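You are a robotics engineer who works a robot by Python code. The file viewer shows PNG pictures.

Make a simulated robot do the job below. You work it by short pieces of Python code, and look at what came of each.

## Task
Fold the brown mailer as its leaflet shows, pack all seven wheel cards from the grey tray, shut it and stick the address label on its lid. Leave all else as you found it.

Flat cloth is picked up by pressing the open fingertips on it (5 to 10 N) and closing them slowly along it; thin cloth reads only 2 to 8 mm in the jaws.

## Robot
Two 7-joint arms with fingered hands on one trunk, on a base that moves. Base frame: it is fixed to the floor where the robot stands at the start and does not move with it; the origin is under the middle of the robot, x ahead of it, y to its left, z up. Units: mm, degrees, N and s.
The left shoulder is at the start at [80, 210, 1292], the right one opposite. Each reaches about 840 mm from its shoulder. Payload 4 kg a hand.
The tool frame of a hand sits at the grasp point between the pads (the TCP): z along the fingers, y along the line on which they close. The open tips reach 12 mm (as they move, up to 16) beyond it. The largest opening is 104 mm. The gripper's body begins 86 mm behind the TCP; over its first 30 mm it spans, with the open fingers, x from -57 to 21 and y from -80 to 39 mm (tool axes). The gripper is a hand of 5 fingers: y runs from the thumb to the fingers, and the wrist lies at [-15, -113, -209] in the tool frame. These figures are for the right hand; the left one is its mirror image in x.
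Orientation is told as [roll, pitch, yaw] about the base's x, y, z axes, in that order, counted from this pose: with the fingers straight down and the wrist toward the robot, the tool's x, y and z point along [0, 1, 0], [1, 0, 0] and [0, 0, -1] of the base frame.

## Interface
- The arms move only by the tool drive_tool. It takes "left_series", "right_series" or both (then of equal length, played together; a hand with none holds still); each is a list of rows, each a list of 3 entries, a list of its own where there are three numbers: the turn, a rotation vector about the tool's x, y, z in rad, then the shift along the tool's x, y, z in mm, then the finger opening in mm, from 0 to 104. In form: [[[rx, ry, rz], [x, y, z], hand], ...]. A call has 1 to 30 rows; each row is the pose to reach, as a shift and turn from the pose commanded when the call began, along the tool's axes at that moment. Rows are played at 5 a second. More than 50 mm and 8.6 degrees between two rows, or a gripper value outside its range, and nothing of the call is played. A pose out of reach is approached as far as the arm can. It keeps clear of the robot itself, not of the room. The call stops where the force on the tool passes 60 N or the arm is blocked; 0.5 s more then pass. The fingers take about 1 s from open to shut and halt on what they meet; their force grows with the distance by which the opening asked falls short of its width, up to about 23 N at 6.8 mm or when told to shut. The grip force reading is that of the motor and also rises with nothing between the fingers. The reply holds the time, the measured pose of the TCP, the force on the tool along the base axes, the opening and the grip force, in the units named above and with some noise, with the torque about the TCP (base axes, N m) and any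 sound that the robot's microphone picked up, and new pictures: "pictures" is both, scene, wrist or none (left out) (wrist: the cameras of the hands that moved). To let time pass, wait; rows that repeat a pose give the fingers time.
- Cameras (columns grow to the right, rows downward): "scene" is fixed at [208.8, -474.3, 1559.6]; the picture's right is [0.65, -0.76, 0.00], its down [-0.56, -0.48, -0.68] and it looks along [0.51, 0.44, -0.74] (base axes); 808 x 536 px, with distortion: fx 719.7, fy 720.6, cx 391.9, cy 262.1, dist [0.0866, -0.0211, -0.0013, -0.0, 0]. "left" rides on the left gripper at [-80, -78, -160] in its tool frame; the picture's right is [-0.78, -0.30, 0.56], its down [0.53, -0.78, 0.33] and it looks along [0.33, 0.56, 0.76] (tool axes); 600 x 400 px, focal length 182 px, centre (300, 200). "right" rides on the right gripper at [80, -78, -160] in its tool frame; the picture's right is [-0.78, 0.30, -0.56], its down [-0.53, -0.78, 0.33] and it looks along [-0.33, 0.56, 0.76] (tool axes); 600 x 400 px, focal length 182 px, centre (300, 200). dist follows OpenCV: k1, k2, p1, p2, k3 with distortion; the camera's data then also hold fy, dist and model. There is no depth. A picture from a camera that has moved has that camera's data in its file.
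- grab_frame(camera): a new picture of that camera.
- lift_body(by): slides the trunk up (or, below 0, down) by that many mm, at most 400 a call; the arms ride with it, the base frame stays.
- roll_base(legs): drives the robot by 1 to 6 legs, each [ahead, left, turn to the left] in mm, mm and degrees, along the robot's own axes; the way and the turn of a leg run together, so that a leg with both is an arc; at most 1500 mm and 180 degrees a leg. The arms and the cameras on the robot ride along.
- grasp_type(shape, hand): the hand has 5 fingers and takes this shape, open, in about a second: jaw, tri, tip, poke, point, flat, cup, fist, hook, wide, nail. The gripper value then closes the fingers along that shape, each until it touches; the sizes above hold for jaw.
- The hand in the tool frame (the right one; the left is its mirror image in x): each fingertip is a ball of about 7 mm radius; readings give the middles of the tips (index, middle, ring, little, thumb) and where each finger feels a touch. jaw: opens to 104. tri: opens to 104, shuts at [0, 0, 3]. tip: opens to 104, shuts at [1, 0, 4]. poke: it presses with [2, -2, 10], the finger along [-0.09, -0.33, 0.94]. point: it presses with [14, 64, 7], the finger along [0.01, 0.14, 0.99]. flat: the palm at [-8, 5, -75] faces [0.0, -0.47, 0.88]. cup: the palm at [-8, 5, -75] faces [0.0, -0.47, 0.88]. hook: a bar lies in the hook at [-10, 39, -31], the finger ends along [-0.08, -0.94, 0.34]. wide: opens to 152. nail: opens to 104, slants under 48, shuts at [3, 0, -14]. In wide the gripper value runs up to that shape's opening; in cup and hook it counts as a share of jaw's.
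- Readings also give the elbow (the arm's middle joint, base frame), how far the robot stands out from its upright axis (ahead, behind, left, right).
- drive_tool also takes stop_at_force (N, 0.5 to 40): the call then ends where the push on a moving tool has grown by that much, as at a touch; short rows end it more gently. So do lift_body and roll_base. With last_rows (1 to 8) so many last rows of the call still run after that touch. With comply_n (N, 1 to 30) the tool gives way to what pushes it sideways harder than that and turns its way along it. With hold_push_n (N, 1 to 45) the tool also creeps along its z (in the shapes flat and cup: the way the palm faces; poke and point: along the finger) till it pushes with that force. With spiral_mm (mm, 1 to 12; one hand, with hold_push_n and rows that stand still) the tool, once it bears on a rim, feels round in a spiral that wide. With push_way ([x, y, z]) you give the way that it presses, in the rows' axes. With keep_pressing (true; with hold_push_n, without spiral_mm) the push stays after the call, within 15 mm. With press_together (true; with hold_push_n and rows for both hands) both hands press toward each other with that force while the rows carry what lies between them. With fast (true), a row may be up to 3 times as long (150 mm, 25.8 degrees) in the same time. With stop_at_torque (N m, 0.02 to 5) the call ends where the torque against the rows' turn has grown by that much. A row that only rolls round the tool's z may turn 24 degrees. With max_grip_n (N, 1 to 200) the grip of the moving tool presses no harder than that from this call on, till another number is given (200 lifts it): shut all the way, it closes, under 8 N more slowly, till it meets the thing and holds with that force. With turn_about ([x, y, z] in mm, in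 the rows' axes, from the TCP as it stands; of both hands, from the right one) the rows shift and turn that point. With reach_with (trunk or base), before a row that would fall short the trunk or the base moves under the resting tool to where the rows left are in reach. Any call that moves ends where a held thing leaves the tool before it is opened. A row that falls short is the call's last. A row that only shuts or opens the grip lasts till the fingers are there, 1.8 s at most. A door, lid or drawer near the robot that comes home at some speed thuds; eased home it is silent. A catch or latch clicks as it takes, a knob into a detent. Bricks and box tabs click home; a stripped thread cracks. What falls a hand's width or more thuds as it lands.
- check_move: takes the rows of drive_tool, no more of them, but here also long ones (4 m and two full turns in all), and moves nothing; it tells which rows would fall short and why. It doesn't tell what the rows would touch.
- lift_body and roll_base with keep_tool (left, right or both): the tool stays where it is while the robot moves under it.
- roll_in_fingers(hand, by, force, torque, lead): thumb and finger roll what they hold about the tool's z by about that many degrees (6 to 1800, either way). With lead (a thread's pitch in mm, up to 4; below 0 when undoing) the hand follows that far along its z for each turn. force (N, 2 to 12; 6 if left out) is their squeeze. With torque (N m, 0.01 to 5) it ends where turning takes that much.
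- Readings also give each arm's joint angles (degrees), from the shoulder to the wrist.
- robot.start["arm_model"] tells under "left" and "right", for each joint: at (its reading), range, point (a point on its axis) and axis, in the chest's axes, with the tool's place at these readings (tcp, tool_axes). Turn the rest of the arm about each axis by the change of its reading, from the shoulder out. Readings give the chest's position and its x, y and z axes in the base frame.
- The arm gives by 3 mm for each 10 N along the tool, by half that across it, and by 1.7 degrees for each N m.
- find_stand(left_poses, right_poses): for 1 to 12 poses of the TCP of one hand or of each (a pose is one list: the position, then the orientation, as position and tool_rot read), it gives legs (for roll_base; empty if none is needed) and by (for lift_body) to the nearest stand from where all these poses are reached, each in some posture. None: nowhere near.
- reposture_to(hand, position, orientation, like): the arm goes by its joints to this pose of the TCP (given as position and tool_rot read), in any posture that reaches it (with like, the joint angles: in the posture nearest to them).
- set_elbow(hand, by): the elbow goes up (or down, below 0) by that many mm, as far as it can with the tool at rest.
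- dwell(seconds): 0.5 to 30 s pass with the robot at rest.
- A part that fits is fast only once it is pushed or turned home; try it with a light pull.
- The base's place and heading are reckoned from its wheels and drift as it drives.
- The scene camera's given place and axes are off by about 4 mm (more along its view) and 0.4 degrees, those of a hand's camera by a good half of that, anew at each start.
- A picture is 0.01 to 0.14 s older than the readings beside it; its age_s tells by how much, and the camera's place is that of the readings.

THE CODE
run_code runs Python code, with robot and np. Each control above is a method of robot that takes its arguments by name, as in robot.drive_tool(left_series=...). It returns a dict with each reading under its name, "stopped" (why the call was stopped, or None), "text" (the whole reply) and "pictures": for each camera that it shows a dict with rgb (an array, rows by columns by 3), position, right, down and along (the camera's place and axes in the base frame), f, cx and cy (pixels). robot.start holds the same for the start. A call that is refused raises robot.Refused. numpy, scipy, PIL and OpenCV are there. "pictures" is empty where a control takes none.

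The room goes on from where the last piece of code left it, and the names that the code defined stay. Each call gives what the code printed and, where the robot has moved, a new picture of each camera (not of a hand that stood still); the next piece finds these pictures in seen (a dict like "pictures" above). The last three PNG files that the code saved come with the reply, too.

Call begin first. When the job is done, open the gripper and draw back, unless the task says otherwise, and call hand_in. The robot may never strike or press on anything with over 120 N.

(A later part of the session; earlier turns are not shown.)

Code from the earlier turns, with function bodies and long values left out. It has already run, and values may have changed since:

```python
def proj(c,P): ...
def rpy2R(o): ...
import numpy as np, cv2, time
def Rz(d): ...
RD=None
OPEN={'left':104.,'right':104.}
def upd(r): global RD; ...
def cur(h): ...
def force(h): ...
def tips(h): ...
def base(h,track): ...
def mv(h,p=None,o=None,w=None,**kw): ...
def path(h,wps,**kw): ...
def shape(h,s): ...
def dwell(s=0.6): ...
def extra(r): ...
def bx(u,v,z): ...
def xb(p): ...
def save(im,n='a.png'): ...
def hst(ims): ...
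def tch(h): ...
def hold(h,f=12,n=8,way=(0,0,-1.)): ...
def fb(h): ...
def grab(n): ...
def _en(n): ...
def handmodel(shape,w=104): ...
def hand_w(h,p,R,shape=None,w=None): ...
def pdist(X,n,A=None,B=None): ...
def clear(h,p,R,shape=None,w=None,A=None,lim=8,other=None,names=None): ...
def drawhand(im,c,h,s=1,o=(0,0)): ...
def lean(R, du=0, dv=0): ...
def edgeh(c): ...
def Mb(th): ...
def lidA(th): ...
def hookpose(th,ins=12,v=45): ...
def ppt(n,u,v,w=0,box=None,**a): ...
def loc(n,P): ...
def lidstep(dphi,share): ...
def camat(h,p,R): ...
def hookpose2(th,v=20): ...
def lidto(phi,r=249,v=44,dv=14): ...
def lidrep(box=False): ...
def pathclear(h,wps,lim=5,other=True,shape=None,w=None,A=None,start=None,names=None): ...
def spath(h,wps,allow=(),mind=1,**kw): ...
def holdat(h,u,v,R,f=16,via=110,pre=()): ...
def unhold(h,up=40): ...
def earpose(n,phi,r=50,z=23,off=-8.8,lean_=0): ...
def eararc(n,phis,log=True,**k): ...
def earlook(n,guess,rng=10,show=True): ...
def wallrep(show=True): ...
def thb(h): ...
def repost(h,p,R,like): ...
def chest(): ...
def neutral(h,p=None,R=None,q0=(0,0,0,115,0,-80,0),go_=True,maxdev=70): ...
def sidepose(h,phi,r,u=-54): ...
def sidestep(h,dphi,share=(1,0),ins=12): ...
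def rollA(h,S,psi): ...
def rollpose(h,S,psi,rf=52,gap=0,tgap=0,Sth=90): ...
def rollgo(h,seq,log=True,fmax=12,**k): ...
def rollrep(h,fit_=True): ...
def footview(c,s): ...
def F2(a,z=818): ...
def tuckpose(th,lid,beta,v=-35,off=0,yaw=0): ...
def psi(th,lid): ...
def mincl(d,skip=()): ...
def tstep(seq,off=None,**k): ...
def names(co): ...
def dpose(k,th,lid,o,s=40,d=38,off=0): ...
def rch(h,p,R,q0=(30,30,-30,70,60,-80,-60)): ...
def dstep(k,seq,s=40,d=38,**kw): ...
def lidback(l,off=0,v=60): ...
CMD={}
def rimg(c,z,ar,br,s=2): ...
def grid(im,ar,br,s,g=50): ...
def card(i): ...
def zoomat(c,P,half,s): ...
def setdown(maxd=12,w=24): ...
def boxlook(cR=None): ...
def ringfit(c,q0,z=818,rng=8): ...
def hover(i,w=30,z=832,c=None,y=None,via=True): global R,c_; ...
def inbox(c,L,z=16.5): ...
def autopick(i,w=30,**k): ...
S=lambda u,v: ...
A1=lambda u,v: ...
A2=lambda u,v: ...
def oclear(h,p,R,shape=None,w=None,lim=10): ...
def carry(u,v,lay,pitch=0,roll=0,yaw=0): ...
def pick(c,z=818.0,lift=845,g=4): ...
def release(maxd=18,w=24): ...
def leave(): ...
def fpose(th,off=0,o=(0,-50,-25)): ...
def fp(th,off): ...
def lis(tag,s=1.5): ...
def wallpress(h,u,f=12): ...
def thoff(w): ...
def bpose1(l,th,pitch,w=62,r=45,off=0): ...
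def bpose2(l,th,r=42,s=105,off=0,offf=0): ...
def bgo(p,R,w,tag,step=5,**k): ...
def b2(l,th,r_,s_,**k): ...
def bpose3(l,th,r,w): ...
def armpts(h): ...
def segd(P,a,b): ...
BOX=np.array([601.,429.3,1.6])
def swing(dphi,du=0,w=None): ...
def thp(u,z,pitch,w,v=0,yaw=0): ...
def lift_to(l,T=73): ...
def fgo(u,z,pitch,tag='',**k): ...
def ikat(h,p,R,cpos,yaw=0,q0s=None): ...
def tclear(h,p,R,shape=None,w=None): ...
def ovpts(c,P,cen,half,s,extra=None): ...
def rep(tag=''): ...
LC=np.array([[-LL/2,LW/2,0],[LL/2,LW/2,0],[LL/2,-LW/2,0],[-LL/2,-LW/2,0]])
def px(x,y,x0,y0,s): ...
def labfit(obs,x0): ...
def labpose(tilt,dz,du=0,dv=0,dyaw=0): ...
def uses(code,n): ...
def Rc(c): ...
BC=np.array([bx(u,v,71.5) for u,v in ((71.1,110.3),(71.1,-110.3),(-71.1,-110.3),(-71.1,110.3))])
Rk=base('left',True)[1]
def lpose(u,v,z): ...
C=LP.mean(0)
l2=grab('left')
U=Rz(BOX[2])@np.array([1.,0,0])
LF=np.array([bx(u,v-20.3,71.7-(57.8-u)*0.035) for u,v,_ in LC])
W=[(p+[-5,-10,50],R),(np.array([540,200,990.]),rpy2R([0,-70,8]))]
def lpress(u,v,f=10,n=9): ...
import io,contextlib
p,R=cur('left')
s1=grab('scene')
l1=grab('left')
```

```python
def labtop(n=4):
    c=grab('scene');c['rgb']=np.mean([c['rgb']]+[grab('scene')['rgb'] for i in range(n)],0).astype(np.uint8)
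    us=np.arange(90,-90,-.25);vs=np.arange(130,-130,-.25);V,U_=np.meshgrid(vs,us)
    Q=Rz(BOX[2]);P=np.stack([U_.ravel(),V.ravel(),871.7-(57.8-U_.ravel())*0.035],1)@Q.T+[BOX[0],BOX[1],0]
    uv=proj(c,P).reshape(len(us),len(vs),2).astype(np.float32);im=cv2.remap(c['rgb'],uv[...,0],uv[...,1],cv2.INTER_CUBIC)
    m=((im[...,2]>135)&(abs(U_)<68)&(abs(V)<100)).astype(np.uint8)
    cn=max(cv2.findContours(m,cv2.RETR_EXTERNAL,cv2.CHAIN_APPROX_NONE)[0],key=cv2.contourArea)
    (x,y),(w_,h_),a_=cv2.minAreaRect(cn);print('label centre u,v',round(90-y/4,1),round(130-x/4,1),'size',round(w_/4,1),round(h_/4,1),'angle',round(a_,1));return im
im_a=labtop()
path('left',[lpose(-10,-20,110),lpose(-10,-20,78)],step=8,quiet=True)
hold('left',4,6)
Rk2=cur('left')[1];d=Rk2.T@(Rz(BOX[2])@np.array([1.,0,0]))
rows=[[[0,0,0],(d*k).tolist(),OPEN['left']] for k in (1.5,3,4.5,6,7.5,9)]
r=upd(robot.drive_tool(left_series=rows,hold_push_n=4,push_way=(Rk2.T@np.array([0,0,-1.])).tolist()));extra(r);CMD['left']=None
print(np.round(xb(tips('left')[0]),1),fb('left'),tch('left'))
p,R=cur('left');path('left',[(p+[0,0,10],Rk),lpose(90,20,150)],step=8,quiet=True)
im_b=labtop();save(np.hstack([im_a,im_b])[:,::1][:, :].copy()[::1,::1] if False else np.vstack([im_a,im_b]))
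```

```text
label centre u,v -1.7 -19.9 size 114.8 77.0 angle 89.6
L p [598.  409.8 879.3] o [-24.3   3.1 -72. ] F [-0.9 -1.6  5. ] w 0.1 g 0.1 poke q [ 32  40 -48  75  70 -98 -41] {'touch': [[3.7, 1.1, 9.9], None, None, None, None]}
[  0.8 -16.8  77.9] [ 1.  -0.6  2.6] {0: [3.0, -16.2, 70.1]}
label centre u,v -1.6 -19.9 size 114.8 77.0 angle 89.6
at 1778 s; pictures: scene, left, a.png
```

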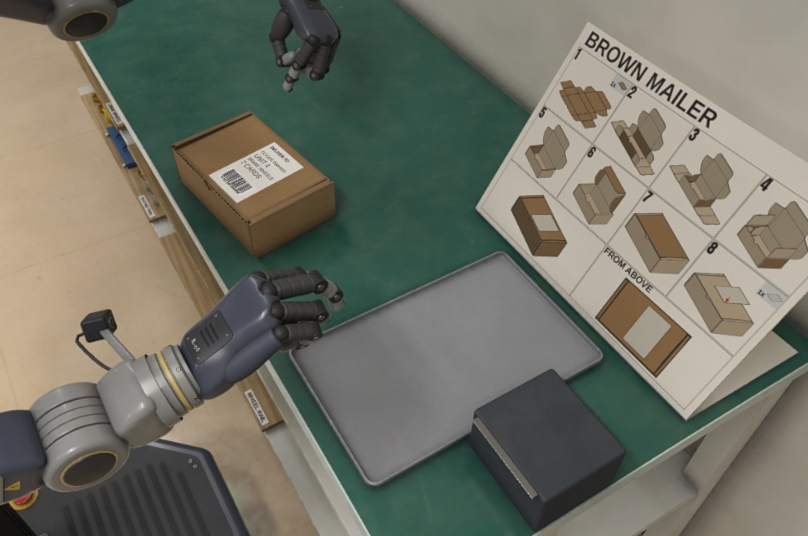

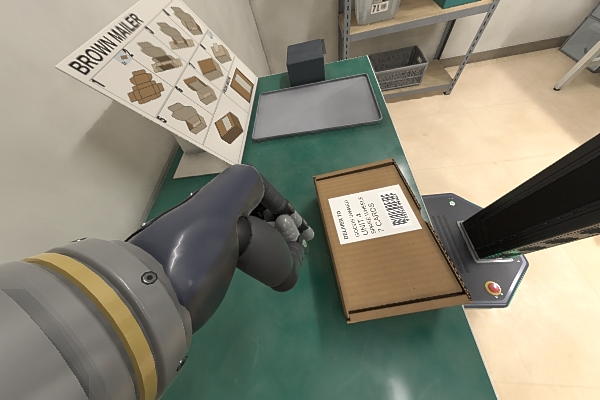

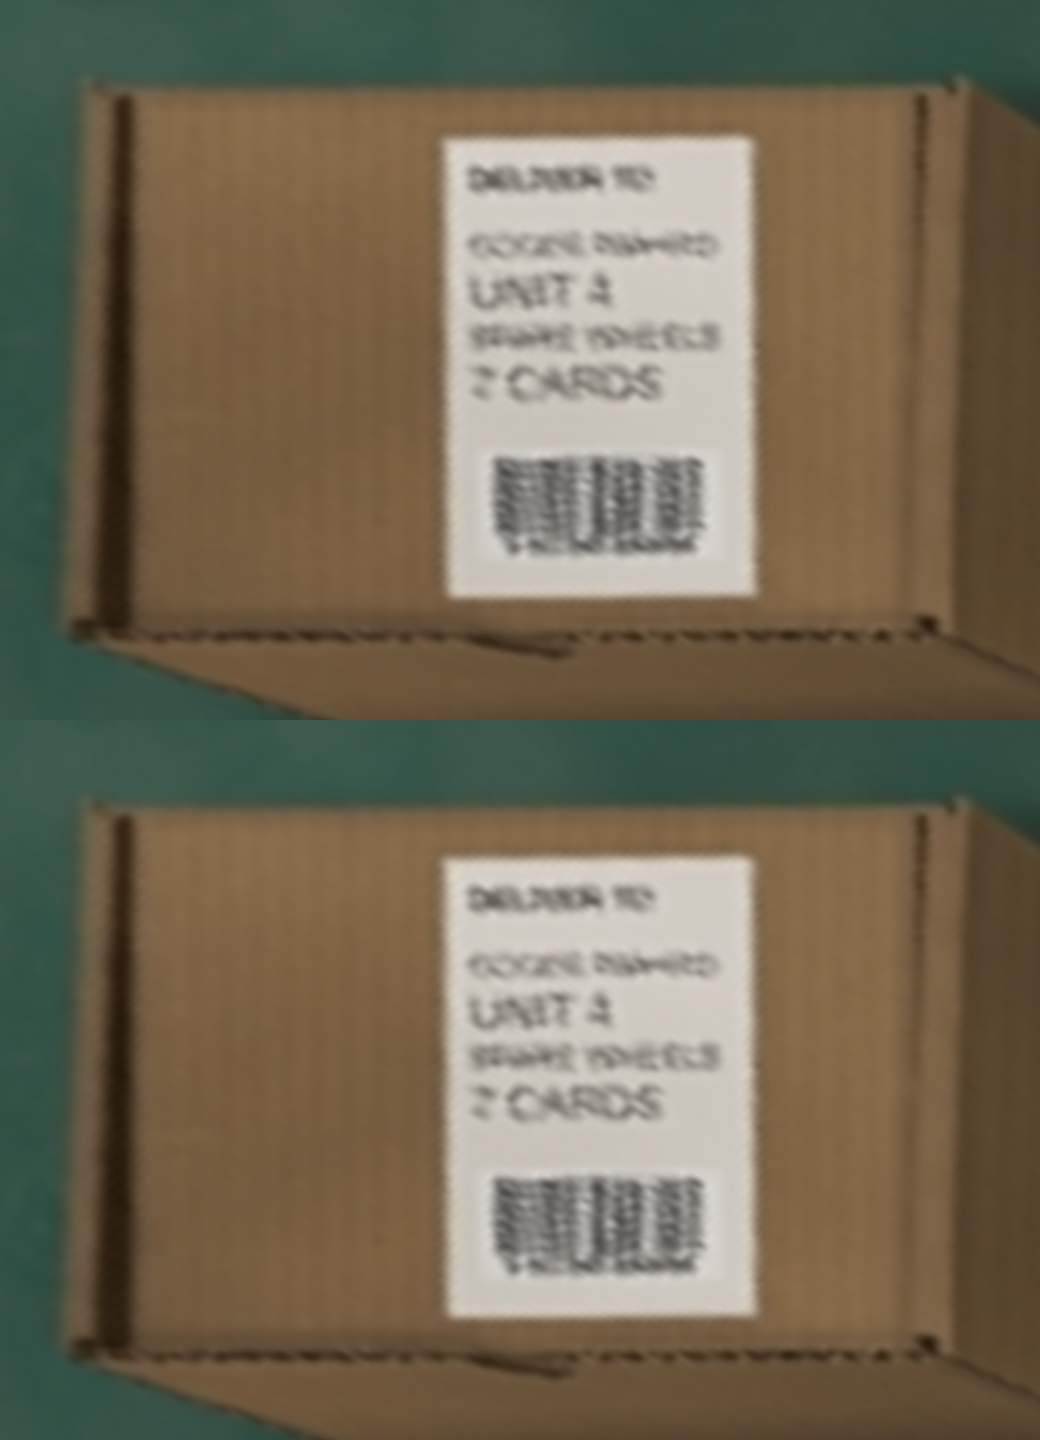

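```python
p,R=cur('left')
spath('left',[(p+[-20,40,60],R),(np.array([600,640,1060.]),R)],step=20,ang=3,quiet=True)
spath('right',[(np.array([470,0,1070.]),rpy2R([0,-60,0]))],step=20,ang=3,quiet=True)
shape('left','jaw');shape('right','jaw')
for h in ('left','right'):
    p,R=cur(h);mv(h,p,R,104,quiet=True,max_grip_n=200)
dwell(10)
print(RD['left_gripper_width'],RD['right_gripper_width'],force('left'),force('right'))
im_c=labtop()
s0=robot.start['pictures']['scene']['rgb'] if 'scene' in robot.start.get('pictures',{}) else None
sN=grab('scene')
save(np.hstack([s0,sN['rgb']]) if s0 is not None else sN['rgb'])
save(hst([ovpts(sN,None,bx(0,0,50),95,4),ovpts(grab('left'),None,bx(0,0,50),80,5)]),'b.png')
```

```text
101.3 97.5 [ 0.2 -0.   0.1] [-0.8 -0.2  0.3]
label centre u,v -1.7 -19.9 size 114.9 77.1 angle 89.6
crop 156 78 4
crop 235 101 5
at 1799 s; pictures: scene, right, left, a.png, b.png
```

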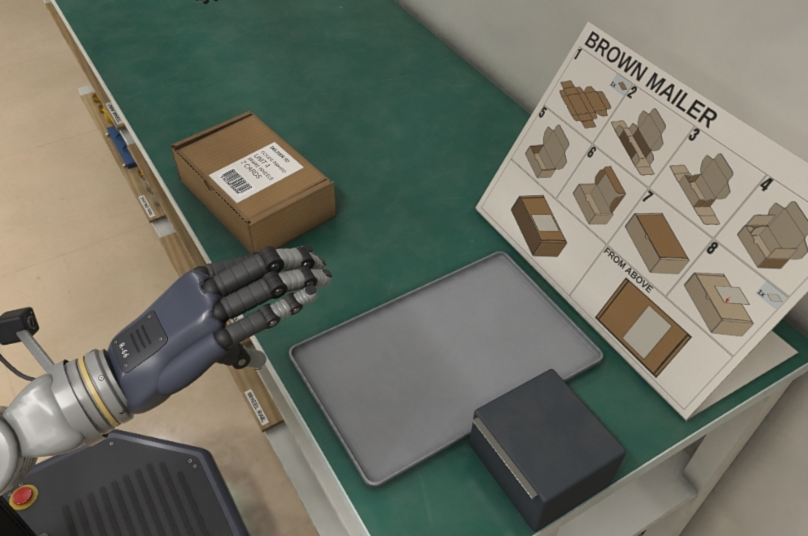

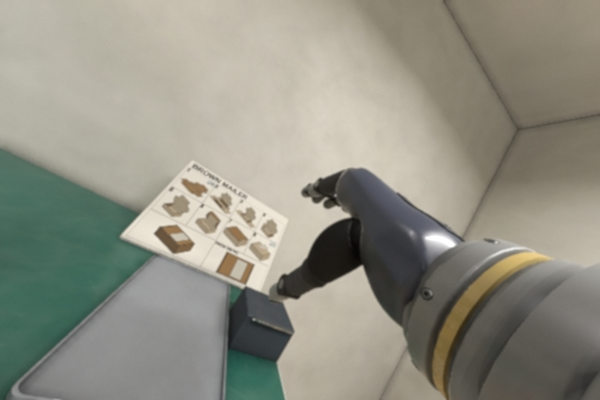

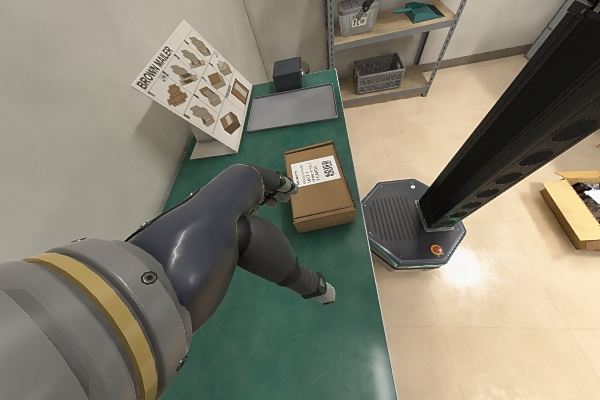

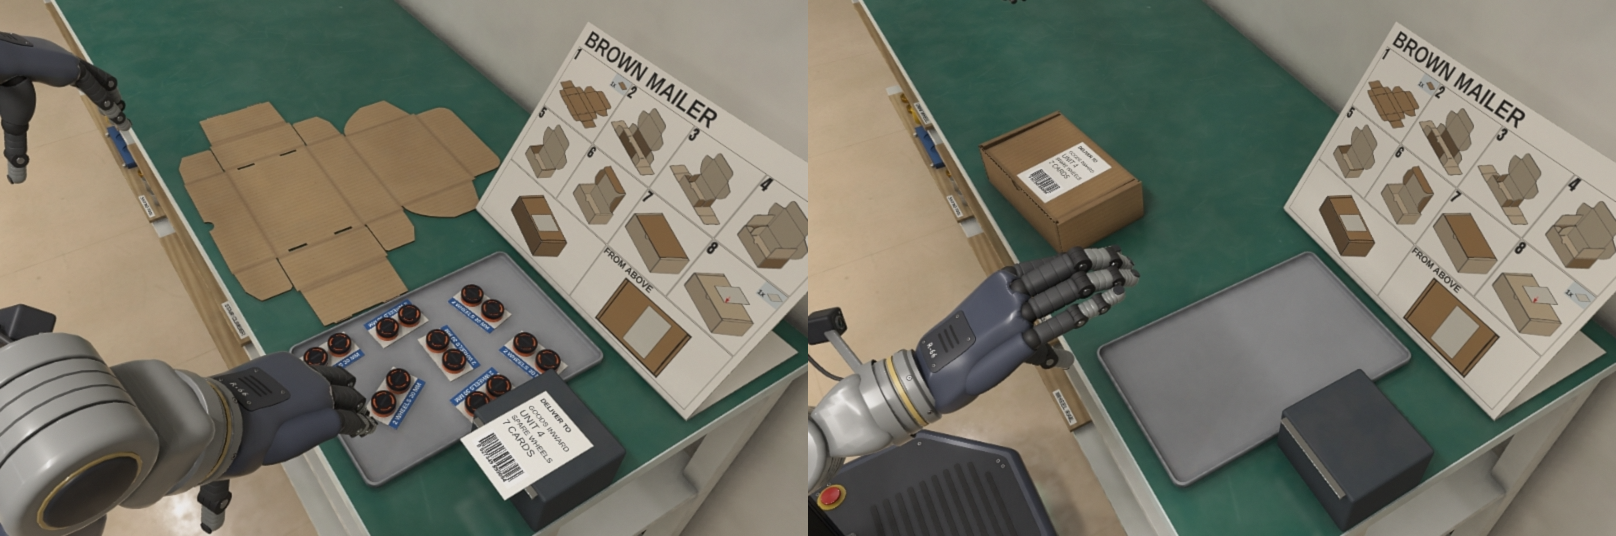

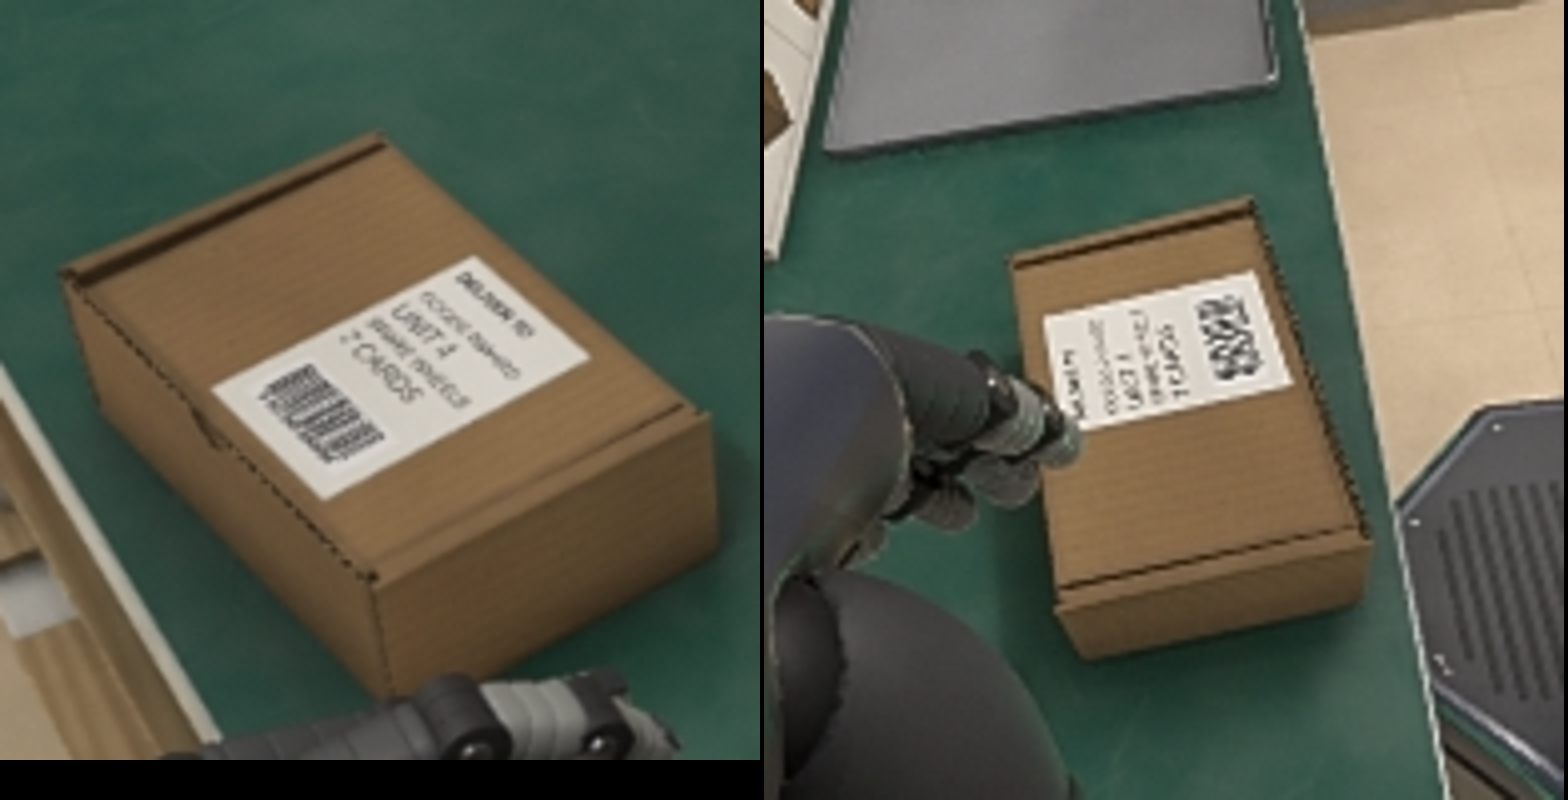

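Request:
hand_in()

```text
Handed in.
```

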